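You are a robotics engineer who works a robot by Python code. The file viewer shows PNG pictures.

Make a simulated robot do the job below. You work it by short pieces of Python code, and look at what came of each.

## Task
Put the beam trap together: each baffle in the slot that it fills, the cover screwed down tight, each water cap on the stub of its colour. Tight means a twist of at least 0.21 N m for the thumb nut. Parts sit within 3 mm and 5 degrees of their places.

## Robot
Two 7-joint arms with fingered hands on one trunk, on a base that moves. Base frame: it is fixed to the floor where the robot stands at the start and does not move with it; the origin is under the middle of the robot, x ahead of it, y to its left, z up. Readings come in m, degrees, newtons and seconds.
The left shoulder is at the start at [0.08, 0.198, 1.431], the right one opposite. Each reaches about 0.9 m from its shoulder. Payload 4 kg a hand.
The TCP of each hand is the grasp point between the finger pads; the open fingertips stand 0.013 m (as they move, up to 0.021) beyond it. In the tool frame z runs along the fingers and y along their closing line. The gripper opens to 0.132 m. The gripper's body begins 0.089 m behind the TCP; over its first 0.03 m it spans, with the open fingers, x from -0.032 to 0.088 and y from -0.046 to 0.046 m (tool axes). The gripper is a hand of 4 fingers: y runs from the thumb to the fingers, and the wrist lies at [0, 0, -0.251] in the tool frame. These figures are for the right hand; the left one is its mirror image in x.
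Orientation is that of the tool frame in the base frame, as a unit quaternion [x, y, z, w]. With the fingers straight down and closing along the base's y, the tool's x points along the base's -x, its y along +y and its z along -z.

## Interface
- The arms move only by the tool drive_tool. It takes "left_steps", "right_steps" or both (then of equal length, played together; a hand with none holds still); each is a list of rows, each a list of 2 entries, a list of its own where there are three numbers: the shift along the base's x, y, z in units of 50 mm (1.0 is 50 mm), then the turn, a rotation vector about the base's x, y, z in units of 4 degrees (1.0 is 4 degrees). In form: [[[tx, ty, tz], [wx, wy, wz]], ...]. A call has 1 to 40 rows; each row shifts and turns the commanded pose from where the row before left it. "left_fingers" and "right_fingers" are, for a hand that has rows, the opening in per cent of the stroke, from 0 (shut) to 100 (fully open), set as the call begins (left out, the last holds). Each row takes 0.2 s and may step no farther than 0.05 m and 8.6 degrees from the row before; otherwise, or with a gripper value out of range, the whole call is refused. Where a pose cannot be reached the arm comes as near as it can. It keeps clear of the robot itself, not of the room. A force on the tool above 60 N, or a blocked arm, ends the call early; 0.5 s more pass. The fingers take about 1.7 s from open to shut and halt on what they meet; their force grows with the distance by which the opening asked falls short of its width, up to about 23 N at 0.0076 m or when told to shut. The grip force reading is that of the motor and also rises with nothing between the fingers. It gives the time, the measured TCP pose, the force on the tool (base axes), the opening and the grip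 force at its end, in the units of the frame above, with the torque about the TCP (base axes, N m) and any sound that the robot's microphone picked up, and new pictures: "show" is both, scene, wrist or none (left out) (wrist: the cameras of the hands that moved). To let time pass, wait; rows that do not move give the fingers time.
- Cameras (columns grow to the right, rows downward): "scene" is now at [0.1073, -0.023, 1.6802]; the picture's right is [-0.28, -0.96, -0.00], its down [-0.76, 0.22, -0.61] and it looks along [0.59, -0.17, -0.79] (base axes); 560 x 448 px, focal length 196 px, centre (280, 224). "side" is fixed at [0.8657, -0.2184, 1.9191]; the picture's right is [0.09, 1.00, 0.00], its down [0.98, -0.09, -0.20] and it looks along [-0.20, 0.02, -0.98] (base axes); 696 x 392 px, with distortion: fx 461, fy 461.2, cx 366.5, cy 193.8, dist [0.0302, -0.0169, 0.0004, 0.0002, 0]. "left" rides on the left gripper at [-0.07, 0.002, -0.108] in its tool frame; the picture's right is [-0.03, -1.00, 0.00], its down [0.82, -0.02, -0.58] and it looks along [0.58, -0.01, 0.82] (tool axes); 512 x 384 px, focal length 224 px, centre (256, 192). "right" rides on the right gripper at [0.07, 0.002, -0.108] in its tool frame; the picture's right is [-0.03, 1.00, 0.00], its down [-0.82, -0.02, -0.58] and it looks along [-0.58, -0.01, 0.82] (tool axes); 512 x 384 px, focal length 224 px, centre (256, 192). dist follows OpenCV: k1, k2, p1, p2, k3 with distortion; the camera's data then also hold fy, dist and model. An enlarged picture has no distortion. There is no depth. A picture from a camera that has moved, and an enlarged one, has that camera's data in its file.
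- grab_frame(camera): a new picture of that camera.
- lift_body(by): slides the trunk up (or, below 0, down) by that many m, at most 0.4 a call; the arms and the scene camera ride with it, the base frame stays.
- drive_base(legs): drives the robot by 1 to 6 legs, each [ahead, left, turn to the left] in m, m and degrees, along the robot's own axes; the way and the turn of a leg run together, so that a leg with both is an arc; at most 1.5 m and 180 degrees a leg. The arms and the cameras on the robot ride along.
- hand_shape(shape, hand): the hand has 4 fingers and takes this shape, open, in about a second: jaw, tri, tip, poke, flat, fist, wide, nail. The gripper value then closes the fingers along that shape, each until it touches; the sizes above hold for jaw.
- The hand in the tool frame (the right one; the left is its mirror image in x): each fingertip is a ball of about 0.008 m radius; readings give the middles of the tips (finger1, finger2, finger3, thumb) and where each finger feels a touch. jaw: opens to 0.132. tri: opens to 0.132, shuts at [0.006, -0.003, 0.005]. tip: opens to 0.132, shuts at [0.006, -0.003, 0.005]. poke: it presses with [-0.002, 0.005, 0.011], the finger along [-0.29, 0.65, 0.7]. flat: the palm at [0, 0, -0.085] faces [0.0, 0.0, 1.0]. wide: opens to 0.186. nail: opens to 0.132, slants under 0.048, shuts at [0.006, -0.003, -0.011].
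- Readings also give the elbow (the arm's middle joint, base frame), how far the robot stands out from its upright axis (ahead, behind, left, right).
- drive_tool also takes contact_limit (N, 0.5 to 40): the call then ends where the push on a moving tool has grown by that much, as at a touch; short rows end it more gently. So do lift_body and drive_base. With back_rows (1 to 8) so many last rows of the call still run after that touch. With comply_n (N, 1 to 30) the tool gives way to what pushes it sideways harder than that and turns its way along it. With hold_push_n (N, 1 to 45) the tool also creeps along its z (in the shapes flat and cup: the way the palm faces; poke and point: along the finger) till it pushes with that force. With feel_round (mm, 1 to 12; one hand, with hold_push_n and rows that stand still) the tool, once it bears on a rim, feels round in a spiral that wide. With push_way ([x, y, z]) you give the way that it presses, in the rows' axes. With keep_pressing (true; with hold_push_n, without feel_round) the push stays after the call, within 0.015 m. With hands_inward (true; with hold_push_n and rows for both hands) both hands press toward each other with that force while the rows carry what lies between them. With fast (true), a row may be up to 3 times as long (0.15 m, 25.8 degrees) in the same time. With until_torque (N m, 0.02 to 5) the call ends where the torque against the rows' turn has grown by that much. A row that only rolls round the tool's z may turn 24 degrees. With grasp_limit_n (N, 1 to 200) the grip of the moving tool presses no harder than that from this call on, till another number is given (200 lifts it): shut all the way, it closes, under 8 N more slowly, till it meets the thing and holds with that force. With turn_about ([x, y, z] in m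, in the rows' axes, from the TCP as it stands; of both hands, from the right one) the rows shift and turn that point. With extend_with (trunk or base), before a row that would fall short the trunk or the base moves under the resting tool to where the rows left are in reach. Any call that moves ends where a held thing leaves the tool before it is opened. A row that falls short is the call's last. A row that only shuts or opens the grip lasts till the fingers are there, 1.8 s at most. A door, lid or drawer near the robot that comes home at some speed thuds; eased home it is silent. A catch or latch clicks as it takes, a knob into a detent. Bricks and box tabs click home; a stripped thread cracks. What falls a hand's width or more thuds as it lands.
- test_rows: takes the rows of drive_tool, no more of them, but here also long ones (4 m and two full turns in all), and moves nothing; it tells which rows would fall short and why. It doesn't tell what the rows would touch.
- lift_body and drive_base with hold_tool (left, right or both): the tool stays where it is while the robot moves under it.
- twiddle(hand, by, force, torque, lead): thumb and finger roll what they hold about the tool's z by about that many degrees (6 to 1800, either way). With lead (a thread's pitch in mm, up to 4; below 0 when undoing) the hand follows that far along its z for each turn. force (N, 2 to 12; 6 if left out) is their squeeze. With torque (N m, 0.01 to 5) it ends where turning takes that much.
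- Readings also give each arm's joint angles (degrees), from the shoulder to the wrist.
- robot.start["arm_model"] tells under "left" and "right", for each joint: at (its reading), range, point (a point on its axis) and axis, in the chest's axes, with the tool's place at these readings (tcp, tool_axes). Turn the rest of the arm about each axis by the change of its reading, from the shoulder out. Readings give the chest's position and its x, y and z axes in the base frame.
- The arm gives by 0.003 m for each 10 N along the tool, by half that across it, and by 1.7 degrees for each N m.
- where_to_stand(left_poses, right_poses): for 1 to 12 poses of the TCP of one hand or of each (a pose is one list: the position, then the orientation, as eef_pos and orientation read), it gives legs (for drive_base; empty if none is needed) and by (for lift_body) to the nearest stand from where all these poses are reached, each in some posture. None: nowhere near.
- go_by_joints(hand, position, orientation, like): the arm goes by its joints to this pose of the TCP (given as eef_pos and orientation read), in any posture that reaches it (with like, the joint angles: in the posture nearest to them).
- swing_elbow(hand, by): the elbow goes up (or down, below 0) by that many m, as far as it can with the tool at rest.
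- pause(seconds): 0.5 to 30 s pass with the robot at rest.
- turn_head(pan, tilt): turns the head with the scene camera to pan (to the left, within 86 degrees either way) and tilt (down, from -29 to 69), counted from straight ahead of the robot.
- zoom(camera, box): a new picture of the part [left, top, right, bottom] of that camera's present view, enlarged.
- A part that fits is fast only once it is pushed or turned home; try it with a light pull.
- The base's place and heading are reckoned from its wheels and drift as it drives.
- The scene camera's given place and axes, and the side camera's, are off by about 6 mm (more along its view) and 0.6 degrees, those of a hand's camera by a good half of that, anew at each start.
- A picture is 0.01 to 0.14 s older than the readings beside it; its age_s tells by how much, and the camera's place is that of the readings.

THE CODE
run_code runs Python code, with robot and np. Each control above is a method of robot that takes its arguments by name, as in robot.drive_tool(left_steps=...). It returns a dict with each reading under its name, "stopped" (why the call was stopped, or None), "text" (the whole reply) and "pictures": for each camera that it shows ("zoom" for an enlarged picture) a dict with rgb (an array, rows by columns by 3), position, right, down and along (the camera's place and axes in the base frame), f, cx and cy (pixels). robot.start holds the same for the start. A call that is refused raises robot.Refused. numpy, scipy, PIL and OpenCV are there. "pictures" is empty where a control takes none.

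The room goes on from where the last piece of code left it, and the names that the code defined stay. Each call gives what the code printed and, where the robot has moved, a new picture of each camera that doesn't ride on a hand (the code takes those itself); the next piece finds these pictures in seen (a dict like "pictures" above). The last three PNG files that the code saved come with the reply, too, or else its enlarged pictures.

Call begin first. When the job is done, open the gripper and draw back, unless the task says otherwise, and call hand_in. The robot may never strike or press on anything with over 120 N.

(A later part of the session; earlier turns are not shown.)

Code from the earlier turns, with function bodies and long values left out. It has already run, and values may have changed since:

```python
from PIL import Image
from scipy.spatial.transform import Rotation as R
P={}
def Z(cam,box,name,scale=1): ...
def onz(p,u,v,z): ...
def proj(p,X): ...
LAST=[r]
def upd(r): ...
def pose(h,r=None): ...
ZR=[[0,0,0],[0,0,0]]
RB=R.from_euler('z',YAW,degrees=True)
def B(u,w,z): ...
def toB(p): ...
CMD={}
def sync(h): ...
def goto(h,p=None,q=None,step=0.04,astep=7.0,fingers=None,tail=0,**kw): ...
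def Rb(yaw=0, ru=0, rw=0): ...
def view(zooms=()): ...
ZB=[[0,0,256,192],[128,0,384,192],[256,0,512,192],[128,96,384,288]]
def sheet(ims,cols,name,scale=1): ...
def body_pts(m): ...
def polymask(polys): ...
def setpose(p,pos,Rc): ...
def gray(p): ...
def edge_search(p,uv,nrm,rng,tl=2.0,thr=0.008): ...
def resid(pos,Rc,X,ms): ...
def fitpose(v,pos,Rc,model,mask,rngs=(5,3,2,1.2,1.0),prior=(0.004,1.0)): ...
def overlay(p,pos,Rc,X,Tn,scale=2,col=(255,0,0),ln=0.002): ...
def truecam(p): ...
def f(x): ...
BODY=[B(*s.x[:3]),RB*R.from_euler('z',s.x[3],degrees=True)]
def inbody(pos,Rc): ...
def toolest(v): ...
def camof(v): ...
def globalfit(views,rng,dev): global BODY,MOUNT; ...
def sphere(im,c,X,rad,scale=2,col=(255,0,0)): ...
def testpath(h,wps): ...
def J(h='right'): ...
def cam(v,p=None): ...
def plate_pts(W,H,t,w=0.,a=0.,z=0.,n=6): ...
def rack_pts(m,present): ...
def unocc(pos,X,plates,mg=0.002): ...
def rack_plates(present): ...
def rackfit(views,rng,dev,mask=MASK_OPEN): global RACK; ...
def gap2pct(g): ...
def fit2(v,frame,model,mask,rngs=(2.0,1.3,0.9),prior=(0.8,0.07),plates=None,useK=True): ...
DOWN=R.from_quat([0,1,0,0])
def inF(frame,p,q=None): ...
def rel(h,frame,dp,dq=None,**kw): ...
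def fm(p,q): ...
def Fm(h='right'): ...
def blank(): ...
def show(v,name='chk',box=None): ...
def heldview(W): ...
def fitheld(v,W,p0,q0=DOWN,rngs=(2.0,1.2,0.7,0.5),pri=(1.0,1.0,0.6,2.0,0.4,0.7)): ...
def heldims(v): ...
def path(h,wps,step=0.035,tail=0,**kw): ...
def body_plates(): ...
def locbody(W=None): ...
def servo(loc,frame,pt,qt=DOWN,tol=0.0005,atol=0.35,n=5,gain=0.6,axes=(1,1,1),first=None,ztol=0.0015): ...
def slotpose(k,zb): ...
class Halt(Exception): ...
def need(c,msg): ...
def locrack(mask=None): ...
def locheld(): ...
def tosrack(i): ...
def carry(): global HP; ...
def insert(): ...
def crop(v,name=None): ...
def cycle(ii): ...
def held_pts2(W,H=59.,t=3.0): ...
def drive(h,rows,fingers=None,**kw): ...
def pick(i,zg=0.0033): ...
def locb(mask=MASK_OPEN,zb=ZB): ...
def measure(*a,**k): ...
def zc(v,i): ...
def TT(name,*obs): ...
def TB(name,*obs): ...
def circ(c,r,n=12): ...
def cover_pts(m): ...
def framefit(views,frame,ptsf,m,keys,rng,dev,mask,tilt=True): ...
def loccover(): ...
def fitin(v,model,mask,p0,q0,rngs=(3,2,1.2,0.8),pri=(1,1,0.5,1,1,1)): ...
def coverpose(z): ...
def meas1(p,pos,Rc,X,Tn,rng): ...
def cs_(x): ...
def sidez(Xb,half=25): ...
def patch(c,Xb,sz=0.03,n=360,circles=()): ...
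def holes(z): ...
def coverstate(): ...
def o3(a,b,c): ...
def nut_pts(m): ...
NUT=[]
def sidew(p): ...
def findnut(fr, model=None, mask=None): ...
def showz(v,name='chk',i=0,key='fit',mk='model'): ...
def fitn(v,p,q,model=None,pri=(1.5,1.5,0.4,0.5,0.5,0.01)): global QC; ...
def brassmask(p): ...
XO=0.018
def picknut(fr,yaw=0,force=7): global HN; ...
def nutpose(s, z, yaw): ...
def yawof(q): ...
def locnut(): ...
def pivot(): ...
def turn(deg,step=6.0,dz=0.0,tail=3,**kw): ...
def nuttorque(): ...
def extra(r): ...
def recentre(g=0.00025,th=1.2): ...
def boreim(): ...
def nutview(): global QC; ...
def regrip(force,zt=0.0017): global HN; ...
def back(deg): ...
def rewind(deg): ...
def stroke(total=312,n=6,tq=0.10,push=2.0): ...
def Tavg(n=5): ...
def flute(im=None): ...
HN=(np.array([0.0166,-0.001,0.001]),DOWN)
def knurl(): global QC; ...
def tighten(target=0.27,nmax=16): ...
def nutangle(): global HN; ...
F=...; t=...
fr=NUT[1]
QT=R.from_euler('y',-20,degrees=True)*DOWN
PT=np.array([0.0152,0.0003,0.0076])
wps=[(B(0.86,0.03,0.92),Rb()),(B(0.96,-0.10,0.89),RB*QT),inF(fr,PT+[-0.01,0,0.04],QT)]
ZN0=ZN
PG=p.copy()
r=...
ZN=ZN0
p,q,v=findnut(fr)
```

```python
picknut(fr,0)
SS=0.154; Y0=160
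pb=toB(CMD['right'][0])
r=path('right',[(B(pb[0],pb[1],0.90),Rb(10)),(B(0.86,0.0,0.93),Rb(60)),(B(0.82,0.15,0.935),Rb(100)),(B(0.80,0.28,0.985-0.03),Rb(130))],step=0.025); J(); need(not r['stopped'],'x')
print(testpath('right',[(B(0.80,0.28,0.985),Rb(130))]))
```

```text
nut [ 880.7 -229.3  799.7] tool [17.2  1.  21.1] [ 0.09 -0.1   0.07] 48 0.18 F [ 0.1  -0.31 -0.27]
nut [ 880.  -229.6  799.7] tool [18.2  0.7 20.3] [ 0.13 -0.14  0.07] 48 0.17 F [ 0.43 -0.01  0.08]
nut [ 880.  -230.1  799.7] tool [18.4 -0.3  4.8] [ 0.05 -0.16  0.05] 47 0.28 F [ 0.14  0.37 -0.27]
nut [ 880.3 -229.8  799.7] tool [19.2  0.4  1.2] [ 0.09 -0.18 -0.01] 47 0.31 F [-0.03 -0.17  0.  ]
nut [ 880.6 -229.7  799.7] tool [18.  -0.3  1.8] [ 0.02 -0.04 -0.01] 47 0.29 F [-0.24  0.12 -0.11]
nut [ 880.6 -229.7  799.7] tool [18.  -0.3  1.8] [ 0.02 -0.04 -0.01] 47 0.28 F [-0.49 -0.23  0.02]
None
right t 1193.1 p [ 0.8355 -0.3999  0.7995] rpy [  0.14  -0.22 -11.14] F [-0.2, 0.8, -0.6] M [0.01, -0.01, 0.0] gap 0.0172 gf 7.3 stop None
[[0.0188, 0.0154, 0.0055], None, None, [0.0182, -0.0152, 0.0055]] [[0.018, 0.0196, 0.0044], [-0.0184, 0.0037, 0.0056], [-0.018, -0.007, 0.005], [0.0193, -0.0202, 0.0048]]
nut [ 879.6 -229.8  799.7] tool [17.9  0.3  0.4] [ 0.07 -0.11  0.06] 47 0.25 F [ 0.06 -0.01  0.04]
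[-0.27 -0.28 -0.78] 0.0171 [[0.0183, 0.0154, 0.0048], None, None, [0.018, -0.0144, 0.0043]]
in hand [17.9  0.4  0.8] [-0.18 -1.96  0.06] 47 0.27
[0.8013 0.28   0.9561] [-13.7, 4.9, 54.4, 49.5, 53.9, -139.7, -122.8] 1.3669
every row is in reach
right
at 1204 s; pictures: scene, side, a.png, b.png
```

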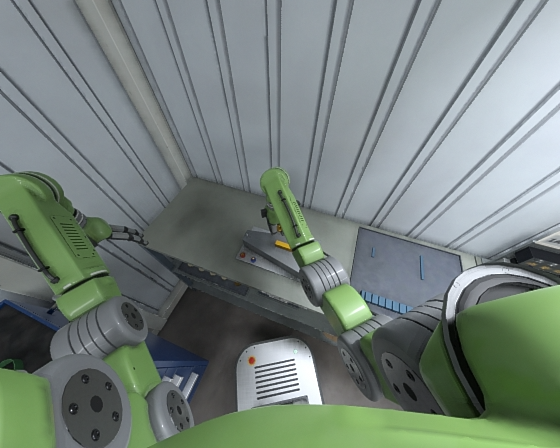

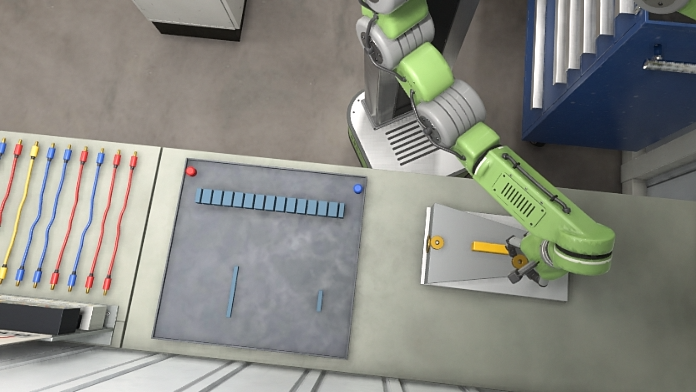

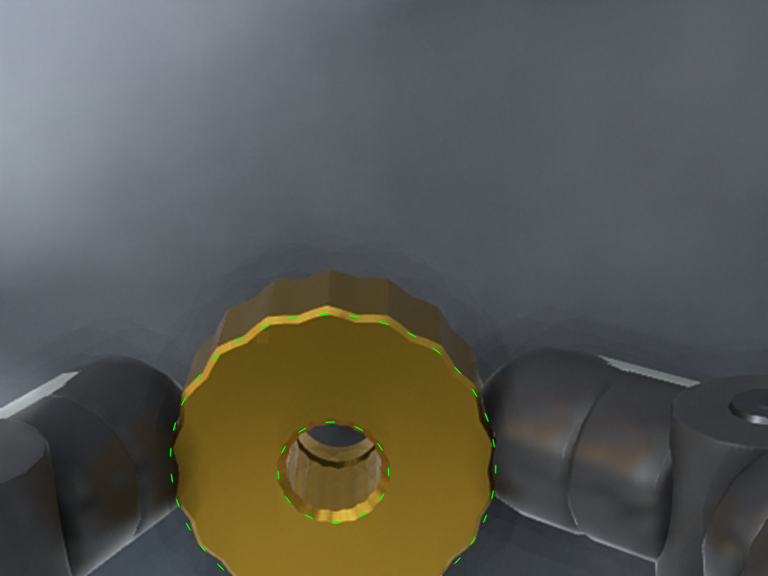

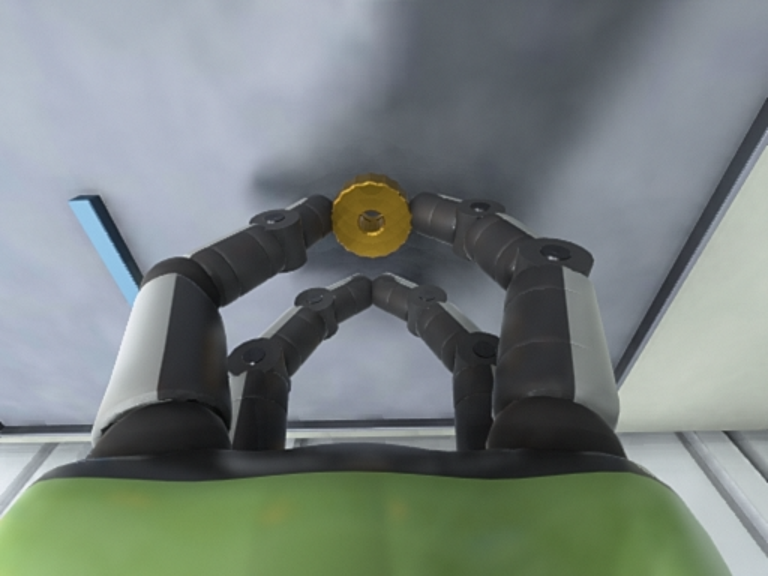

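```python
Y0=155
pt,qt=nutpose(SS,0.115,Y0); r=path('right',[(pt,qt)],step=0.02); J()
r=upd(robot.lift_body(by=-0.05)); sync('right'); sync('left'); J(); print(toB(pose('left')[0]))
goto('right',*nutpose(SS,0.041,Y0),step=0.006,tail=3)
v=view(ZN); HN=fitn(v,HN[0],DOWN,pri=(1.5,1.5,0.3,1.5,3,0.01))
QY=R.from_euler('z',Y0,degrees=True)*DOWN
p,q,v=servo(locnut,BODY,[0,SS,0.038],QY,tol=0.0007,atol=0.6); show(v)
need(np.linalg.norm(p[:2]-[0,SS])<0.002,'aim')
for it in range(20):
    F=BODY[1].inv().apply(Fm())
    if p[2]>0.033: e=np.array([0,SS])-p[:2]; e=np.where(np.abs(e)>0.0008,e*0.4,0)
    else: e=np.where(np.abs(F[:2])>1.0,np.sign(F[:2])*0.0003,0)
    rel('right',BODY,[e[0],e[1],-0.001],tail=4); p,q,v=locnut()
    if Fm()[2]>1.8: break
v=view(ZN); fitn(v,HN[0],DOWN,pri=(1.5,1.5,0.3,1.5,3,0.01)); showz(v,'a',1,'hfit','hmodel')
```

```text
[0.77   0.4215 0.9676] [-26.4, 33.3, 32.8, 36.1, 46.0, -128.3, -142.3] 1.3668
[0.7702 0.423  0.9174] [-26.4, 33.6, 31.4, 37.8, 46.5, -129.0, -141.7] 1.3176
[0.4758 0.659  1.0321]
in hand [17.9 -0.   1.2] [ 0.27 -1.94  0.  ] 47 0.32
nut top [-0.5 -0.8 40.5] [ -0.1   0.3 155.1] (23, 0.09, array([0.5, 0.1, 0.1])) F [ 0.24  0.11 -0.7 ] M [0.03, 0.0, 0.02] j7 -144.4
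nut top [-0.7 -1.4 39.8] [ -0.    0.2 155. ] (14, 0.36, array([ 0.5, -0.2,  0. ])) F [-0.01  0.17 -0.66] M [0.01, 0.03, 0.01] j7 -144.7
nut top [-0.5 -1.1 37.1] [  0.    0.3 155.1] (22, 0.08, array([ 0.5, -0.2, -0.4])) F [-0.1  -0.29 -0.52] M [0.01, 0.01, 0.03] j7 -144.9
nut top [-0.6 -0.9 37. ] [  0.    0.3 155.1] (22, 0.09, array([ 0.5, -0.1, -0.4])) F [-0.05 -0.15 -0.95] M [0.03, 0.01, 0.01] j7 -144.9
nut top [-0.7 -0.1 38.6] [  0.1   0.2 155.1] (25, 0.49, array([ 0.2, -0.4, -0.4])) F [ 0.29 -0.12 -0.6 ] M [0.02, 0.03, 0.03] j7 -144.9
nut top [-0.6 -0.3 38.1] [  0.    0.2 155.1] (25, 0.28, array([ 0.3, -0.5, -0.8])) F [-0.36 -0.28 -0.62] M [0.04, 0.04, -0.02] j7 -144.9
nut top [-0.6 -0.  38. ] [  0.    0.2 155.1] (25, 0.21, array([ 0.3, -0.5, -0.8])) F [ 0.21 -0.02 -0.69] M [-0.01, -0.01, -0.02] j7 -144.9
nut top [-0.9  0.7 35.5] [  0.1   0.3 155. ] (24, 0.1, array([ 0.7, -0.3, -0.5])) F [ 0.15 -0.21 -0.9 ] M [0.03, 0.0, -0.02] j7 -145.1
nut top [-0.9 -0.3 35.7] [  0.    0.2 155. ] (14, 0.32, array([ 0.5, -0.1, -0. ])) F [ 0.02 -0.13 -0.7 ] M [0.0, 0.0, -0.02] j7 -145.2
nut top [-0.9 -0.3 35.6] [  0.    0.2 155. ] (16, 0.58, array([ 0.5, -0.1, -0.1])) F [ 0.08  0.19 -0.6 ] M [0.0, 0.01, 0.01] j7 -145.2
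nut top [-0.2  0.4 33.8] [  0.    0.3 155. ] (9, 0.17, array([ 0.7, -0.4, -0. ])) F [ 0.13  0.12 -0.8 ] M [0.02, 0.02, 0.01] j7 -145.7
nut top [ 0.8 -0.3 32. ] [ -0.    0.2 155. ] (22, 0.1, array([ 0.4, -0.3, -0.5])) F [-0.08  0.22 -0.63] M [0.02, 0.01, 0.0] j7 -145.8
nut top [ 0.3  1.  31.7] [ -0.2  -0.2 155. ] (13, 0.06, array([ 0.5,  0.1, -0.2])) F [-0.55 -0.57  0.33] M [0.0, 0.06, -0.02] j7 -146.2
nut top [ 0.3  0.6 31.9] [ -0.2  -0.2 155. ] (12, 0.88, array([ 0.4, -0.3, -0.3])) F [-1.73 -0.96 -1.24] M [-0.01, 0.02, -0.07] j7 -146.2
nut top [ 0.8 -0.5 29. ] [ -0.3  -0.1 155. ] (21, 0.09, array([ 0.4,  0. , -0.6])) F [-0.45  0.03 -0.53] M [0.01, -0.02, -0.03] j7 -146.3
nut top [ 0.3  0.4 27.4] [ -0.2  -0.1 155. ] (21, 0.14, array([ 0.3, -0.6, -0.8])) F [-0.86 -0.58 -0.55] M [-0.03, 0.01, -0.02] j7 -146.4
nut top [ 0.2  0.5 27.4] [ -0.2  -0.1 155. ] (22, 0.16, array([ 0.3, -0.6, -0.8])) F [-0.88 -1.36 -0.91] M [-0.04, 0.01, -0.03] j7 -146.4
nut top [ 0.3 -0.4 25.9] [ -0.3  -0.1 155. ] (21, 0.12, array([ 0.4, -0.2, -0.7])) F [-0.44 -0.56 -0.81] M [0.01, 0.01, 0.0] j7 -146.7
nut top [ 0.3 -0.4 25.9] [ -0.3  -0.1 155. ] (21, 0.12, array([ 0.4, -0.2, -0.7])) F [-0.58 -0.11 -1.02] M [0.01, -0.01, -0.01] j7 -146.7
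nut top [ 0.1  0.3 26.4] [ -0.2  -0.1 154.9] (13, 0.04, array([ 0. , -0.3, -0. ])) F [-1.4  -1.4  -0.12] M [0.0, 0.03, -0.03] j7 -146.7
nut top [ 0.   0.2 26.1] [ -0.3  -0.  154.9] (14, 0.05, array([ 0. , -0.3, -0. ])) F [-0.54 -1.13  1.57] M [-0.02, -0.02, -0.01] j7 -146.8
nut top [-0.3 -0.5 24.5] [ -0.4  -0.1 155. ] (12, 0.64, array([0.4, 0.3, 0.1])) F [-0.52  0.13  3.15] M [-0.05, -0.07, -0.02] j7 -146.9
in hand [17.2 -0.1  1.4] [-0.16 -0.06  0.  ] 47 0.2
at 1233 s; pictures: scene, side, chk.png, a.png
```

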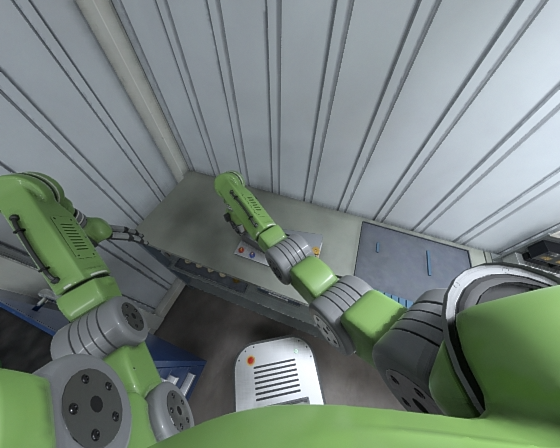

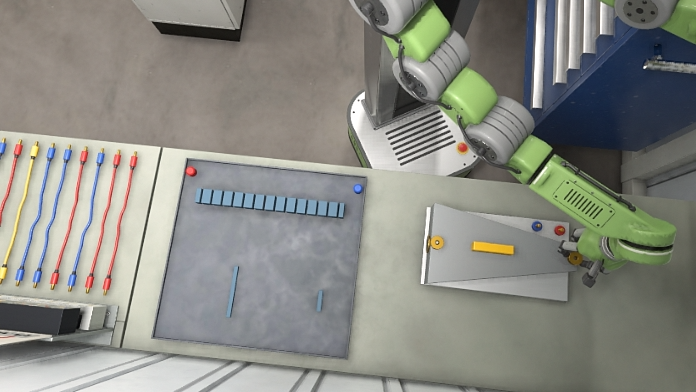

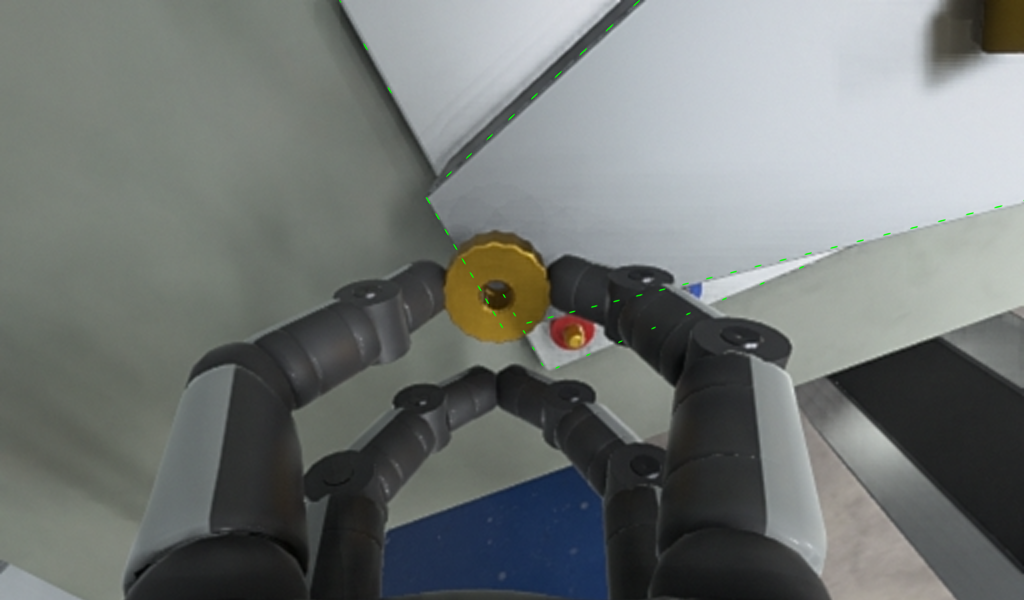

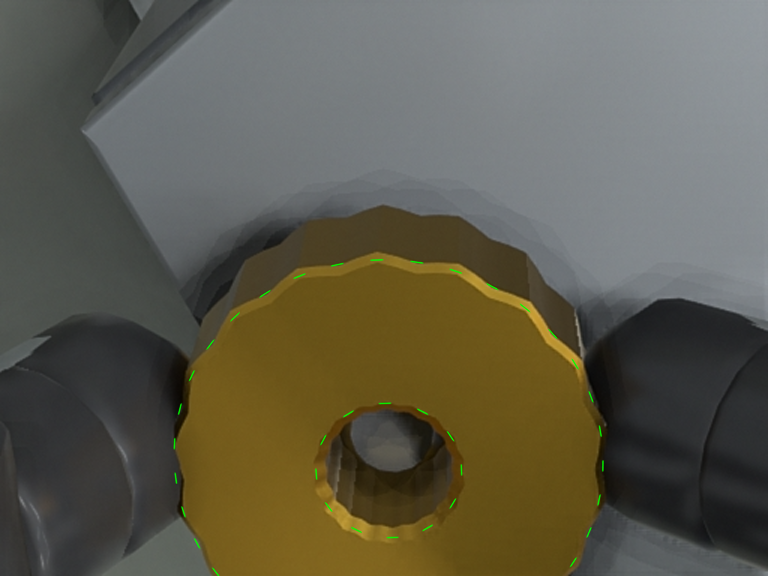

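```python
HN=(np.array([0.0173,-0.0001,0.001]),DOWN); NZ=[0.0247]; BI=[boreim()]
hit=stroke(312); BI.append(boreim())
for k in range(2):
    if hit: break
    NZ[0]-=0.0012; rewind(312); v=regrip(9); hit=stroke(); BI.append(boreim())
sheet(BI,4,'a',0.75)
```

```text
yaw 103 z 26.4 T 0.028 F [-1.6  1.7  1.6] j [38.4, 26.5] -98.8 []
yaw 51 z 25.3 T -0.008 F [ 1.1 -1.3  0.9] j [41.0, 29.0] -50.6 []
yaw -1 z 25.2 T 0.024 F [ 0.7 -1.1  1.3] j [38.3, 37.3] -1.5 []
yaw -53 z 25.3 T 0.042 F [ 0.2 -0.2  1.6] j [31.9, 48.7] 49.6 []
yaw -105 z 25.4 T 0.005 F [ 0.3 -0.   1.2] j [28.6, 55.8] 102.0 []
yaw -157 z 24.1 T 0.001 F [-0.2 -0.1  0.8] j [28.5, 55.8] 155.4 []
[-26.5, 36.5, 17.8, 45.7, 43.3, -124.2, -144.3] [-0.15 -0.51  0.14]
in hand [17.5  0.5  2.9] [ 0.01  0.11 -0.  ] 47 0.15
  nut top z est 23.2 tool z 26.0
in hand [17.9  0.4  1.8] [-0.    0.11  0.  ] 47 0.32
  nut top z est 24.4 tool z 26.1
in hand [16.2  0.2  1.6] [ 0.07  0.12 -0.  ] 47 0.12
  nut top z est 23.0 tool z 24.7
in hand [17.5  0.2  2.4] [-0.02  0.14  0.  ] 48 0.2
  nut top z est 23.0 tool z 25.4
grip 9.0 [0.42 0.81 0.15] [[0.0177, 0.0151, 0.0044], None, None, [0.0184, -0.0145, 0.0052]]
in hand [17.6 -0.2  1.7] [-0.06  0.08  0.  ] 46 0.22
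  nut top z est 23.3 tool z 25.0
yaw 103 z 25.3 T 0.051 F [1.1 0.5 1.4] j [40.5, 19.0] -97.0 []
yaw 51 z 24.4 T 0.044 F [ 0.5 -0.1  1.8] j [42.3, 22.2] -48.8 []
yaw -1 z 24.7 T 0.027 F [-0.1 -0.7  2.4] j [38.4, 30.9] 1.0 []
yaw -53 z 24.1 T 0.051 F [-0.4 -1.7  2. ] j [30.6, 44.2] 51.9 []
yaw -105 z 22.8 T -0.007 F [-1.8  1.2  2.1] j [26.7, 54.1] 103.2 []
yaw -157 z 22.8 T 0.036 F [-0.5  2.5  2.1] j [28.6, 55.5] 155.1 []
[-26.4, 36.9, 16.6, 46.6, 43.6, -124.1, -144.4] [ 0.    0.05 -0.08]
in hand [17.6 -0.4  3.2] [-0.2  -0.31 -0.  ] 48 0.21
  nut top z est 22.6 tool z 25.8
in hand [17.   0.1  2.6] [-0.2  -0.28 -0.  ] 46 0.15
  nut top z est 22.1 tool z 24.8
grip 8.5 [-0.04  0.15 -0.11] [[0.0179, 0.0148, 0.0046], None, None, [0.0185, -0.0145, 0.0049]]
in hand [16.9 -0.1  2.2] [-0.2  -0.28 -0.  ] 48 0.14
  nut top z est 22.4 tool z 24.6
yaw 103 z 23.4 T 0.003 F [ 1.6 -0.8  1.6] j [40.3, 18.3] -96.5 []
yaw 51 z 22.7 T -0.001 F [-1.4 -1.2  1.7] j [41.6, 21.8] -48.3 []
yaw -1 z 22.5 T 0.036 F [-1.5  1.9  2.3] j [37.5, 30.7] 1.7 []
yaw -53 z 22.5 T -0.008 F [-0.2  2.2  2.1] j [30.8, 42.8] 52.6 []
yaw -105 z 22.8 T -0.021 F [1.6 2.  1.9] j [27.2, 52.4] 103.9 []
yaw -158 z 22.6 T 0.005 F [ 3.5 -0.3  1.3] j [28.8, 55.1] 155.5 []
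at 1326 s; pictures: scene, side, a.png
```

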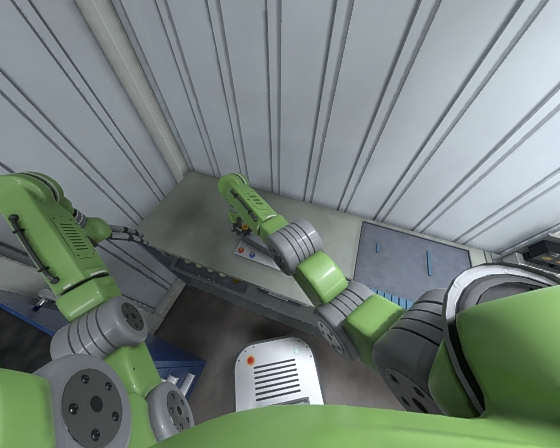

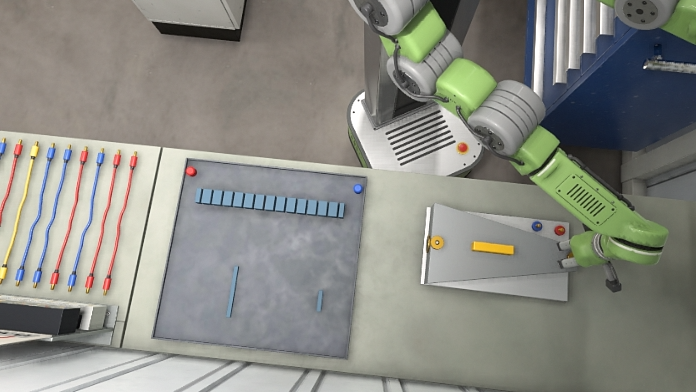

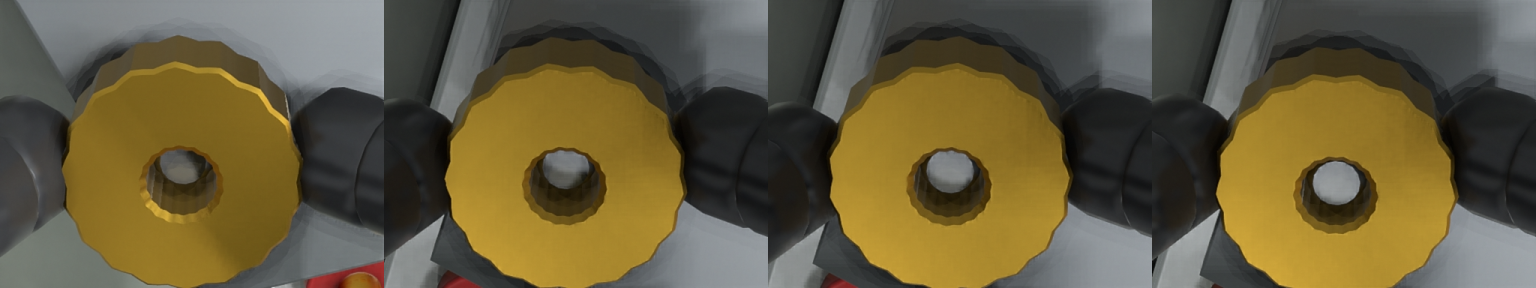

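```python
def stroke2(total=312,n=8,tq=0.09,z=0.0222):
    for it in range(n):
        recentre(); pt=BODY[1].inv().apply(pose('right')[0]-BODY[0])
        r=turn(-total/n,step=5,dz=float(np.clip(0.5*(z-pt[2]),-0.0005,0.0005)),until_torque=tq); a,b=pose('right'); pt=BODY[1].inv().apply(a-BODY[0]); t=nuttorque()
        print('yaw',round(yawof(BODY[1].inv()*b)),'z',round(pt[2]*1000,1),'T',round(t,3),'F',np.round(Fm(),1),[l for l in extra(r) if 'allow' not in l])
        if r['stopped'] or t>0.08:
            t,F=Tavg(5); print('  mean',round(t,3))
            if t>0.06: return True
    return False
BI=[]
for k in range(3):
    NZ[0]=max(NZ[0]-0.0011,0.020); 
    y=yawof(BODY[1].inv()*pose('right')[1]); rewind(155-y); v=regrip(12,zt=0.0018); hit=stroke2(z=max(0.0218,NZ[0]+0.001)); BI.append(boreim())
    if hit: break
sheet(BI,3,'a',0.8)
```

```text
[-26.5, 36.4, 17.6, 45.9, 43.0, -123.4, -145.0] [-0.03 -0.43  0.25]
in hand [18.1 -0.3  1.6] [-0.32  0.    0.  ] 47 0.1
  nut top z est 22.9 tool z 24.6
in hand [18.1 -0.2  1.5] [-0.3 -0.  -0. ] 47 0.11
  nut top z est 23.0 tool z 24.5
in hand [17.5  0.3 -0. ] [-0.3  -0.06 -0.  ] 46 0.1
  nut top z est 22.3 tool z 22.3
grip 11.8 [0.85 0.72 0.15] [[0.0188, 0.0154, 0.0045], None, None, [0.0178, -0.0149, 0.0055]]
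in hand [17.4  0.  -0.7] [-0.32 -0.08 -0.  ] 47 0.11
  nut top z est 22.6 tool z 21.9
yaw 116 z 22.4 T 0.002 F [-0.4 -1.  -0.2] []
yaw 77 z 22.7 T 0.02 F [-1.2 -1.2 -2. ] []
yaw 38 z 23.2 T 0.022 F [-0.2 -1.3 -0. ] []
yaw -1 z 22.8 T 0.037 F [-1.2 -1.1 -0.1] []
yaw -40 z 23.3 T 0.006 F [-0.3  0.9 -0.1] []
yaw -79 z 21.9 T 0.024 F [0.8 0.3 0.1] []
yaw -118 z 21.4 T -0.027 F [0.9 1.6 2.6] []
yaw -157 z 21.8 T -0.021 F [-0.6  0.5  0.2] []
[-26.4, 37.0, 16.0, 47.2, 43.5, -124.4, -144.6] [-0.1  -0.04 -0.44]
in hand [16.8  0.6  3.6] [-0.07  0.05  0.  ] 47 0.22
  nut top z est 20.9 tool z 24.5
in hand [17.   0.6  1.8] [-0.08  0.04  0.  ] 47 0.23
  nut top z est 21.7 tool z 23.5
in hand [17.3  0.3  0.9] [-0.08  0.02  0.  ] 47 0.21
  nut top z est 20.9 tool z 21.9
grip 11.6 [ 0.39  0.74 -0.19] [[0.0181, 0.0149, 0.0039], None, None, [0.0194, -0.0149, 0.0052]]
in hand [17.2  0.1  0.5] [-0.13  0.04  0.  ] 46 0.19
  nut top z est 21.6 tool z 22.1
yaw 116 z 22.2 T 0.057 F [ 2.6 -2.4 -0.8] []
yaw 77 z 21.4 T 0.026 F [ 1.6  0.2 -0.2] []
yaw 38 z 22.5 T 0.042 F [-1.9 -0.2 -2.3] []
yaw -1 z 21.3 T -0.002 F [ 0.9 -0.9 -2.6] []
yaw -40 z 21.9 T 0.021 F [ 0.9 -1.1  0. ] []
yaw -79 z 20.7 T 0.007 F [ 1.6  2.1 -0.2] []
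STOPPED stopped in row 5 (right hand): the torque grew by the amount asked; the commanded pose is now the measured one
yaw -100 z 20.5 T 0.026 F [-1.  -1.8 -0.5] ['stopped in row 5 (right hand): the torque grew by the amount asked; the commanded pose is now the measured one']
  mean 0.051
STOPPED stopped in row 6 (right hand): the torque grew by the amount asked; the commanded pose is now the measured one
yaw -125 z 22.5 T 0.142 F [2.3 2.8 0.7] ['stopped in row 6 (right hand): the torque grew by the amount asked; the commanded pose is now the measured one']
  mean 0.084
at 1411 s; pictures: scene, side, a.png
```

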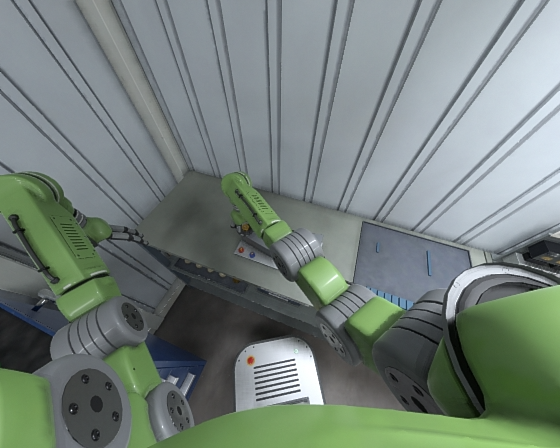

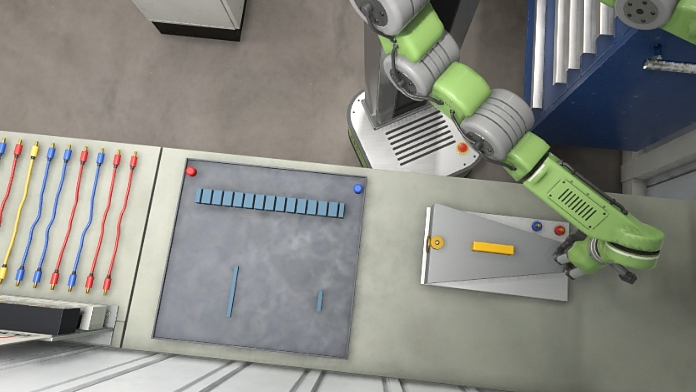

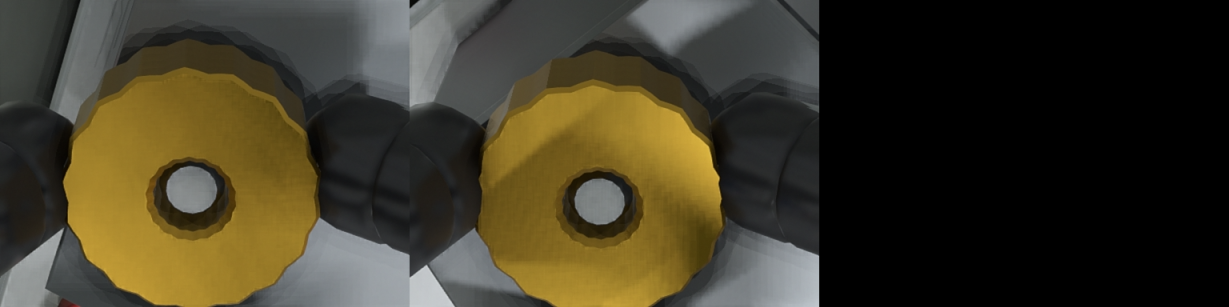

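```python
NZ[0]=0.0203; rewind(160); v=regrip(200,zt=0.0012)
def tighten2(target=0.265,nmax=12):
    ims=[];tm=0
    for it in range(nmax):
        t,F=Tavg(4); k=knurl(); ims.append(k[2]); y=yawof(BODY[1].inv()*pose('right')[1])
        print('yaw',round(y,1),'T',round(t,3),np.round(F,1),'knurl',k[:2],'nut angle',round((y-k[0])%22.5,1),'gf',LAST[0]['right_gripper_force'],[l for l in extra(LAST[0]) if 'allow' not in l])
        if t>target or it==nmax-1 or t<tm-0.06: break
        tm=max(tm,t); recentre(th=3,g=0.00012)
        r=turn(-(12 if t<0.16 else (8 if t<0.21 else 5)),step=2,until_torque=0.25)
    sheet([ims[0],ims[-1]],2,'a',1.0); return t
tighten2()
```

```text
[-24.3, 42.1, 20.5, 30.7, 37.5, -114.3, -32.2] [-0.37  0.14 -0.03]
in hand [17.8  0.8  4.9] [-0.24  0.07  0.  ] 48 0.23
  nut top z est 19.8 tool z 24.7
in hand [18.   0.2  2.7] [-0.22  0.1   0.  ] 48 0.24
  nut top z est 20.1 tool z 22.7
in hand [17.9 -0.4  3.1] [-0.27  0.07  0.  ] 48 0.19
  nut top z est 19.6 tool z 22.6
in hand [17.8  0.   2.4] [-0.31  0.05  0.  ] 48 0.15
  nut top z est 18.5 tool z 20.9
grip 23.0 [-0.11 -0.31  0.02] [[0.0183, 0.0153, 0.0042], None, None, [0.0183, -0.0155, 0.0039]]
in hand [18.1  0.1  1.2] [-0.34  0.06  0.  ] 45 0.21
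  nut top z est 20.4 tool z 21.7
yaw 35.1 T 0.007 [-0.5 -1.2 -0.1] knurl (0.7, 9.3) nut angle 11.9 gf 22.7 []
yaw 23.3 T 0.164 [0.  0.2 0. ] knurl (-10.8, 9.5) nut angle 11.6 gf 22.5 []
yaw 15.5 T 0.171 [ 1.8  0.3 -0.1] knurl (9.2, 9.8) nut angle 6.3 gf 22.7 []
yaw 7.2 T 0.229 [ 0.4 -0.5  0.1] knurl (6.4, 10.0) nut angle 0.8 gf 23.0 []
yaw 2.5 T 0.252 [-0.3  2.7  0.1] knurl (5.1, 9.8) nut angle 19.9 gf 22.6 []
yaw -2.6 T 0.27 [-1.6  2.8  0.7] knurl (5.1, 9.3) nut angle 14.8 gf 23.2 []
at 1444 s; pictures: scene, side, a.png
```

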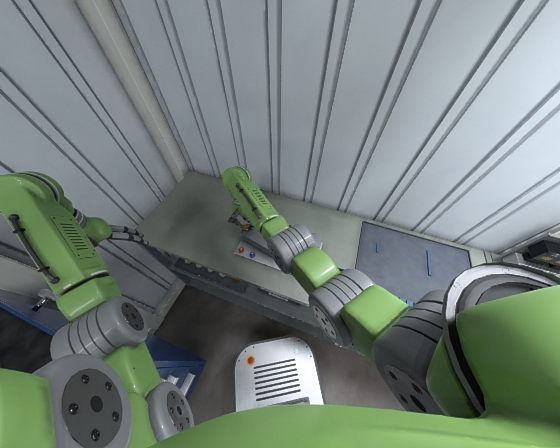

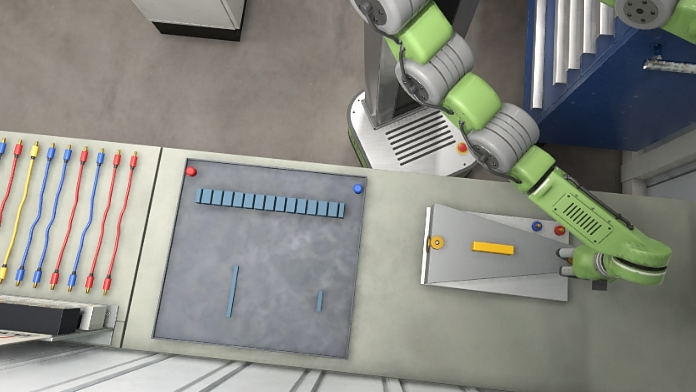

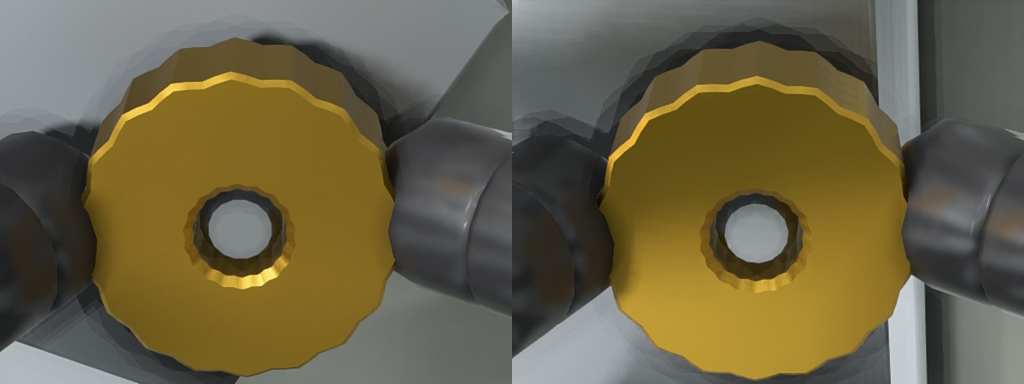

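```python
r=turn(-5,step=1.7,until_torque=0.08); t,F=Tavg(6); k=knurl(); y=yawof(BODY[1].inv()*pose('right')[1])
print('yaw',round(y,1),'T',round(t,3),np.round(F,1),'knurl',k[:2],'nut angle',round((y-k[0])%22.5,1),[l for l in extra(r) if 'allow' not in l])
drive('right',[ZR]*3,fingers=gap2pct(39)); rel('right',BODY,[0,0,0.003],tail=3); k0=nutangle(); print(LAST[0].get('right_touch'))
sync('right'); rel('right',BODY,[0,0,0.04],step=0.012,tail=2)
r=upd(robot.lift_body(by=0.05)); sync('right'); sync('left'); J()
qt=Rb()
print(testpath('right',[(B(0.80,0.2,0.94),qt),(B(0.84,0.05,0.93),qt),(B(0.82,-0.06,0.88),qt),(B(0.70,-0.08,0.84),qt),(B(0.68,-0.085,0.80),qt)]))
c=sidew(P['a0']) if 'a0' in P else None
z=Z('side',[320,160,400,220],'z1',1); c=sidew(z)
z2=Z('side',[150,140,230,200],'z2',1)
```

```text
yaw -7.9 T 0.201 [1.1 2.1 1.3] knurl (3.8, 5.1) nut angle 10.8 []
in hand [17.  -0.8  4. ] [-0.44  0.04  0.  ] 46 0.17
  nut top z est 18.7 tool z 22.7
yaw -7.9 knurl (1.9, 9.4) nut angle 12.7
None
[0.8028 0.4135 0.9654] [-23.3, 36.6, 32.7, 29.6, 42.4, -122.8, 14.0] 1.3685
every row is in reach
right
at 1454 s; pictures: scene, side, z1.png, z2.png
```

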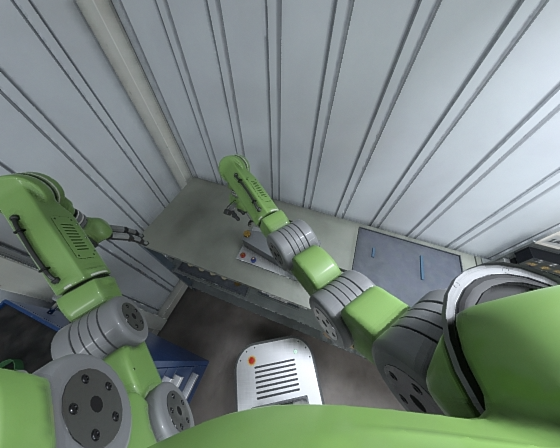

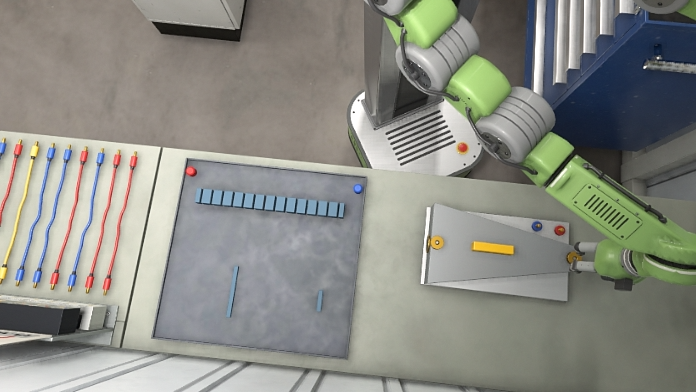

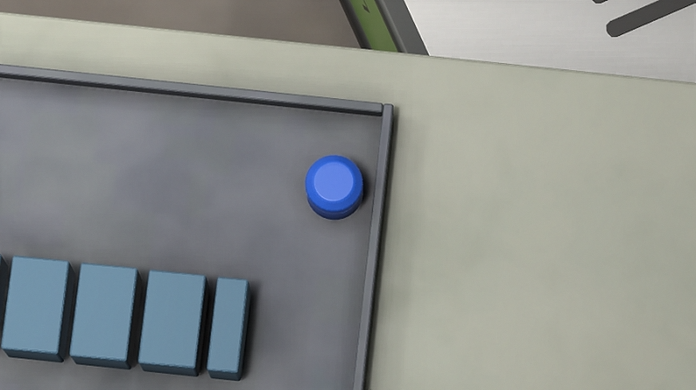

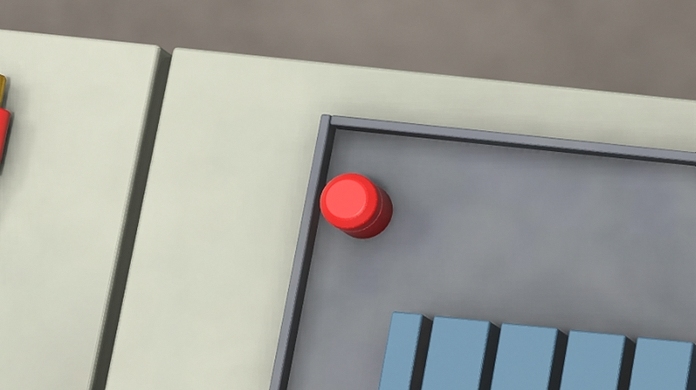

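```python
r=upd(robot.lift_body(by=-0.05)); sync('right'); sync('left'); J()
HN=(np.array([0.0175,0,0.001]),DOWN)
goto('right',*nutpose(SS,0.026,35),step=0.008,tail=3); k0=nutangle()
NZ[0]=0.0200; v=regrip(200,zt=0.0012)
def tighten3(steps,target):
    for d in steps:
        r=turn(-d,step=1.7,until_torque=0.25); ex=[l for l in extra(r) if 'allow' not in l]; t,F=Tavg(5); k=knurl(); y=yawof(BODY[1].inv()*pose('right')[1])
        print('yaw',round(y,1),'T',round(t,3),np.round(F,1),'knurl',k[:2],'nut angle',round((y-k[0])%22.5,1),ex)
        if t>target: break
        recentre(th=3,g=0.00012)
tighten3([8,4,4,4,4,4,4],0.255)
drive('right',[ZR]*3,fingers=gap2pct(39)); rel('right',BODY,[0,0,0.003],tail=3); y=yawof(BODY[1].inv()*pose('right')[1]); turn(35-y,step=8); k0=nutangle(); Image.fromarray(boreim()).save('a.png')
```

```text
[0.8011 0.4128 0.917 ] [-23.3, 36.6, 32.5, 30.0, 42.5, -123.0, 14.1] 1.3177
in hand [17.2 -1.8  5.9] [-0.11  0.05  0.  ] 48 0.13
  nut top z est 20.8 tool z 26.6
yaw 34.5 knurl (4.6, 10.1) nut angle 7.4
in hand [17.2 -1.8  5.9] [-0.11  0.05  0.  ] 48 0.13
  nut top z est 20.8 tool z 26.6
in hand [17.9 -1.3  0.5] [-0.23  0.07  0.  ] 48 0.1
  nut top z est 20.8 tool z 21.3
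in hand [17.6 -0.5  1.9] [-0.2   0.03  0.  ] 48 0.09
  nut top z est 20.1 tool z 21.9
grip 23.2 [-0.59  0.06  0.05] [[0.0177, 0.0148, 0.0035], None, None, [0.0184, -0.0142, 0.0041]]
in hand [17.  -0.3  1.5] [-0.21  0.05  0.  ] 43 0.1
  nut top z est 21.3 tool z 22.7
yaw 27.6 T 0.185 [-5.6 -2.4  1. ] knurl (-3.0, 9.8) nut angle 8.1 []
yaw 23.3 T 0.143 [-2.4 -0.1  0.1] knurl (-7.8, 9.2) nut angle 8.6 []
yaw 19.4 T 0.213 [ 2.1 -1.1 -0. ] knurl (10.7, 9.7) nut angle 8.7 []
yaw 15.1 T 0.183 [-0.8 -2.1  0. ] knurl (5.7, 9.9) nut angle 9.4 []
yaw 11.5 T 0.149 [-4.1 -2.8  0. ] knurl (1.1, 9.9) nut angle 10.4 []
yaw 7.1 T 0.212 [-4.4  1.4 -0.1] knurl (-0.9, 5.3) nut angle 8.0 []
yaw 3.0 T 0.019 [-8.2  1.2 -0.2] knurl (-7.5, 8.5) nut angle 10.5 []
in hand [15.4  1.9  4.1] [-0.04  0.04  0.  ] 47 0.1
  nut top z est 20.5 tool z 24.6
yaw 35.0 knurl (5.6, 10.1) nut angle 6.9
at 1501 s; pictures: scene, side, a.png
```

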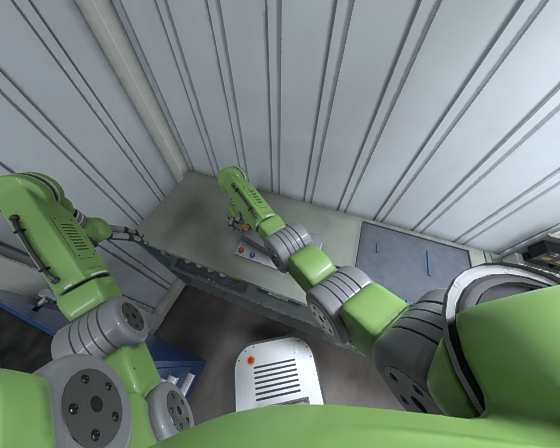

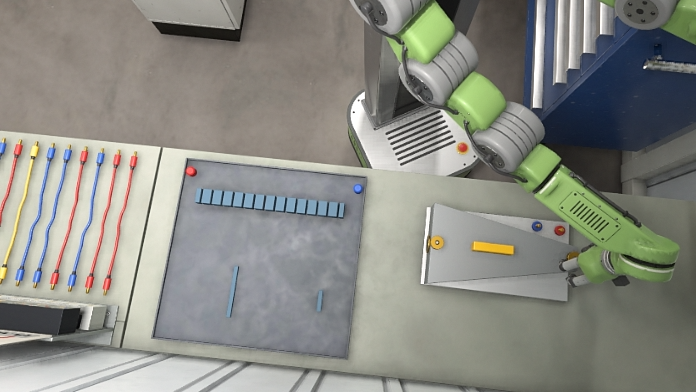

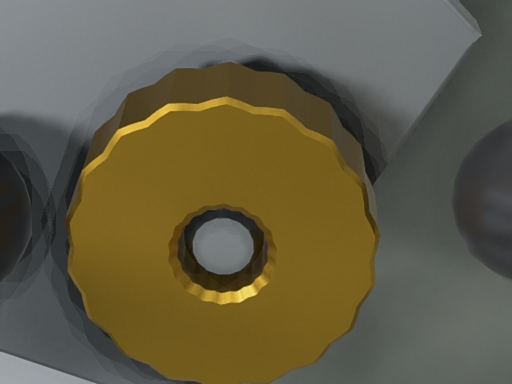

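```python
sync('right'); rel('right',BODY,[0,0,0.035],step=0.012,tail=2)
r=upd(robot.lift_body(by=0.05)); sync('right'); sync('left'); J()
wps=[(B(0.80,0.2,0.95),Rb()),(B(0.84,0.05,0.94),Rb(-20)),(B(0.84,-0.12,0.91),Rb(-50)),(B(0.72,-0.36,0.88),Rb(-90)),(B(0.66,-0.47,0.86),Rb(-90))]
print(testpath('right',wps+[(B(0.657,-0.529,0.80),Rb(-90))]))
r=path('right',wps,tail=3); J(); need(not r['stopped'],'x'); PV=[view(ZB)]
goto('right',B(0.70,-0.53,0.85),Rb(-90),tail=3); PV.append(view(ZB))
goto('right',B(0.657,-0.529,0.845),Rb(-90),tail=3); PV.append(view(ZB)); J()
ims=[]
for v in PV:
    best=None
    for z in v['z']:
        c=cam(v,z); uv=proj(c,B(0.657,-0.511,0.797)); m=min(uv[0],512-uv[0],uv[1],384-uv[1])
        if best is None or m>best[0]: best=(m,z,uv)
    v['best']=best[1]; ims.append(best[1]['rgb'])
sheet(ims,3,'a')
Z('right',[215,80,285,140],'b',1.5);
```

```text
[0.7975 0.4262 0.9617] [-24.4, 39.8, 26.1, 32.9, 42.2, -122.3, -27.9] 1.3687
every row is in reach
right 
[ 0.66   -0.4726  0.8592] [93.7, 4.6, 42.2, 49.9, 40.5, -119.2, -23.4] 1.3674
[ 0.6584 -0.5314  0.8471] [96.7, 21.6, 30.2, 38.1, 35.2, -109.3, -31.7] 1.3675
at 1515 s; pictures: scene, side, a.png, b.png
```

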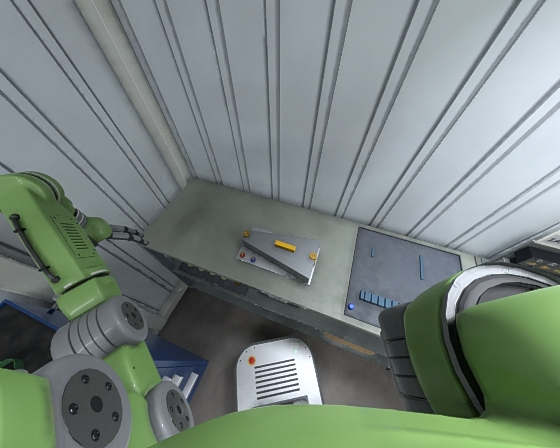

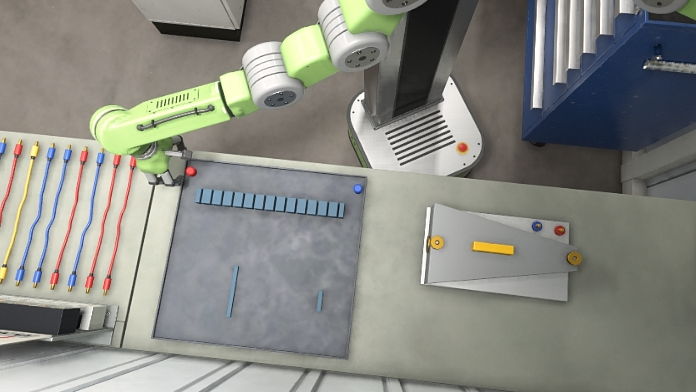

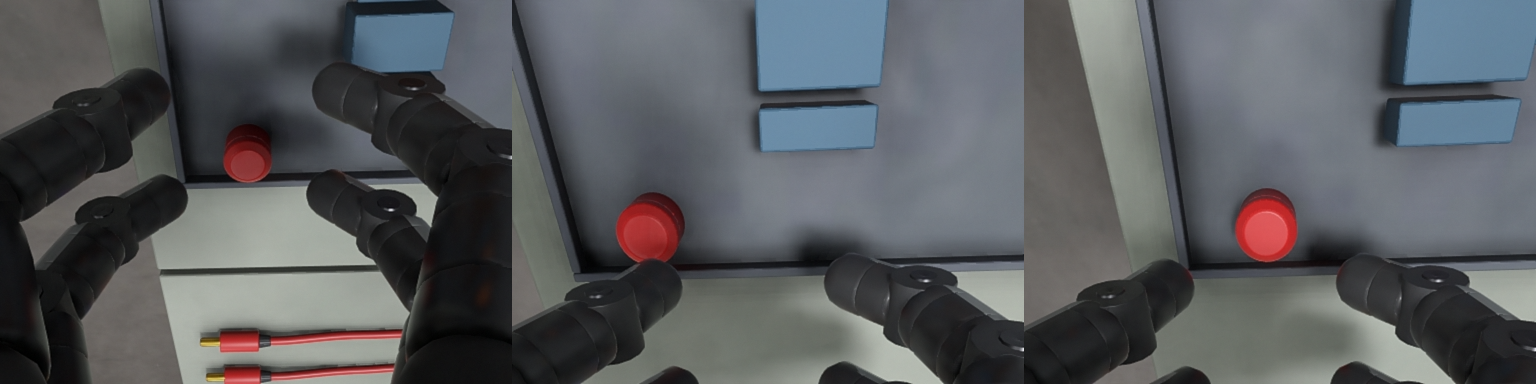

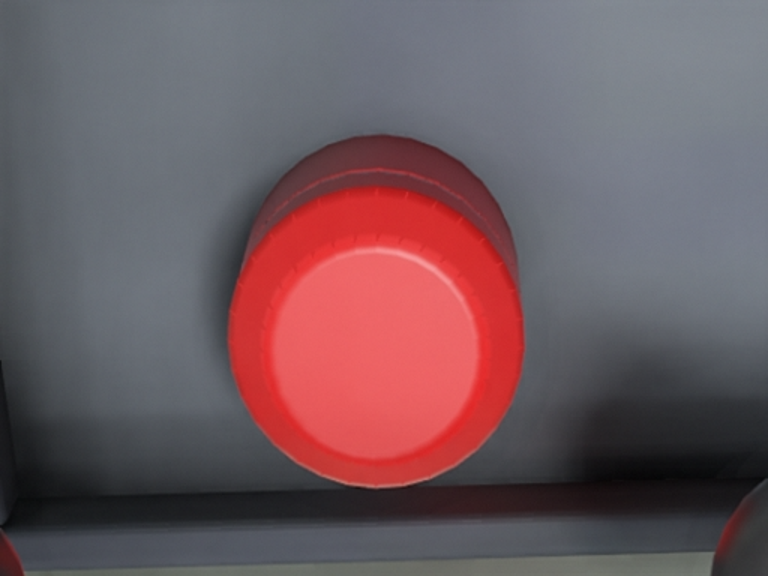

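```python
cs=[cam(v,v['best']) for v in PV]
n=TB('red top',(cs[0],247,164),(cs[1],647-512,236),(cs[2],1266-1024,231))
c=cam(PV[2],P['b'])
for z in (n[2],n[2]-0.003):
    print(z,'flat dia',np.linalg.norm(onz(c,268/1.5,355/1.5,z)-onz(c,484/1.5,355/1.5,z)),'outer',np.linalg.norm(onz(c,229/1.5,340/1.5,z)-onz(c,524/1.5,340/1.5,z)),toB(onz(c,376/1.5,354/1.5,z)),toB(onz(c,376/1.5,337/1.5,z)),toB(onz(c,379/1.5,187/1.5,z)))
print('foot',toB(onz(c,381/1.5,135/1.5,0.7845)))
print('rim', toB(onz(c,380/1.5,512/1.5,0.792)), toB(onz(cs[2],1186-1024,250,0.792)), 'comb',toB(onz(cs[2],1397-1024,145,0.808)))
```

```text
red top [ 658.4 -509.2  802.2] [ 0.9 -0.6 -0.8  1.1 -0.3 -0.3]
0.8022294907684483 flat dia 0.01591871441590643 outer 0.021652915516774514 [ 0.6586 -0.5103  0.8022] [ 0.6587 -0.5091  0.8022] [ 0.6594 -0.4986  0.8022]
0.7992294907684483 flat dia 0.016218340584195124 outer 0.022060472304280376 [ 0.6585 -0.5112  0.7992] [ 0.6585 -0.51    0.7992] [ 0.6593 -0.4993  0.7992]
foot [ 0.6591 -0.499   0.7845]
rim [ 0.6578 -0.5263  0.792 ] [ 0.627  -0.5186  0.792 ] comb [ 0.7001 -0.483   0.808 ]
at 1515 s; pictures: none, as the robot has not moved
```

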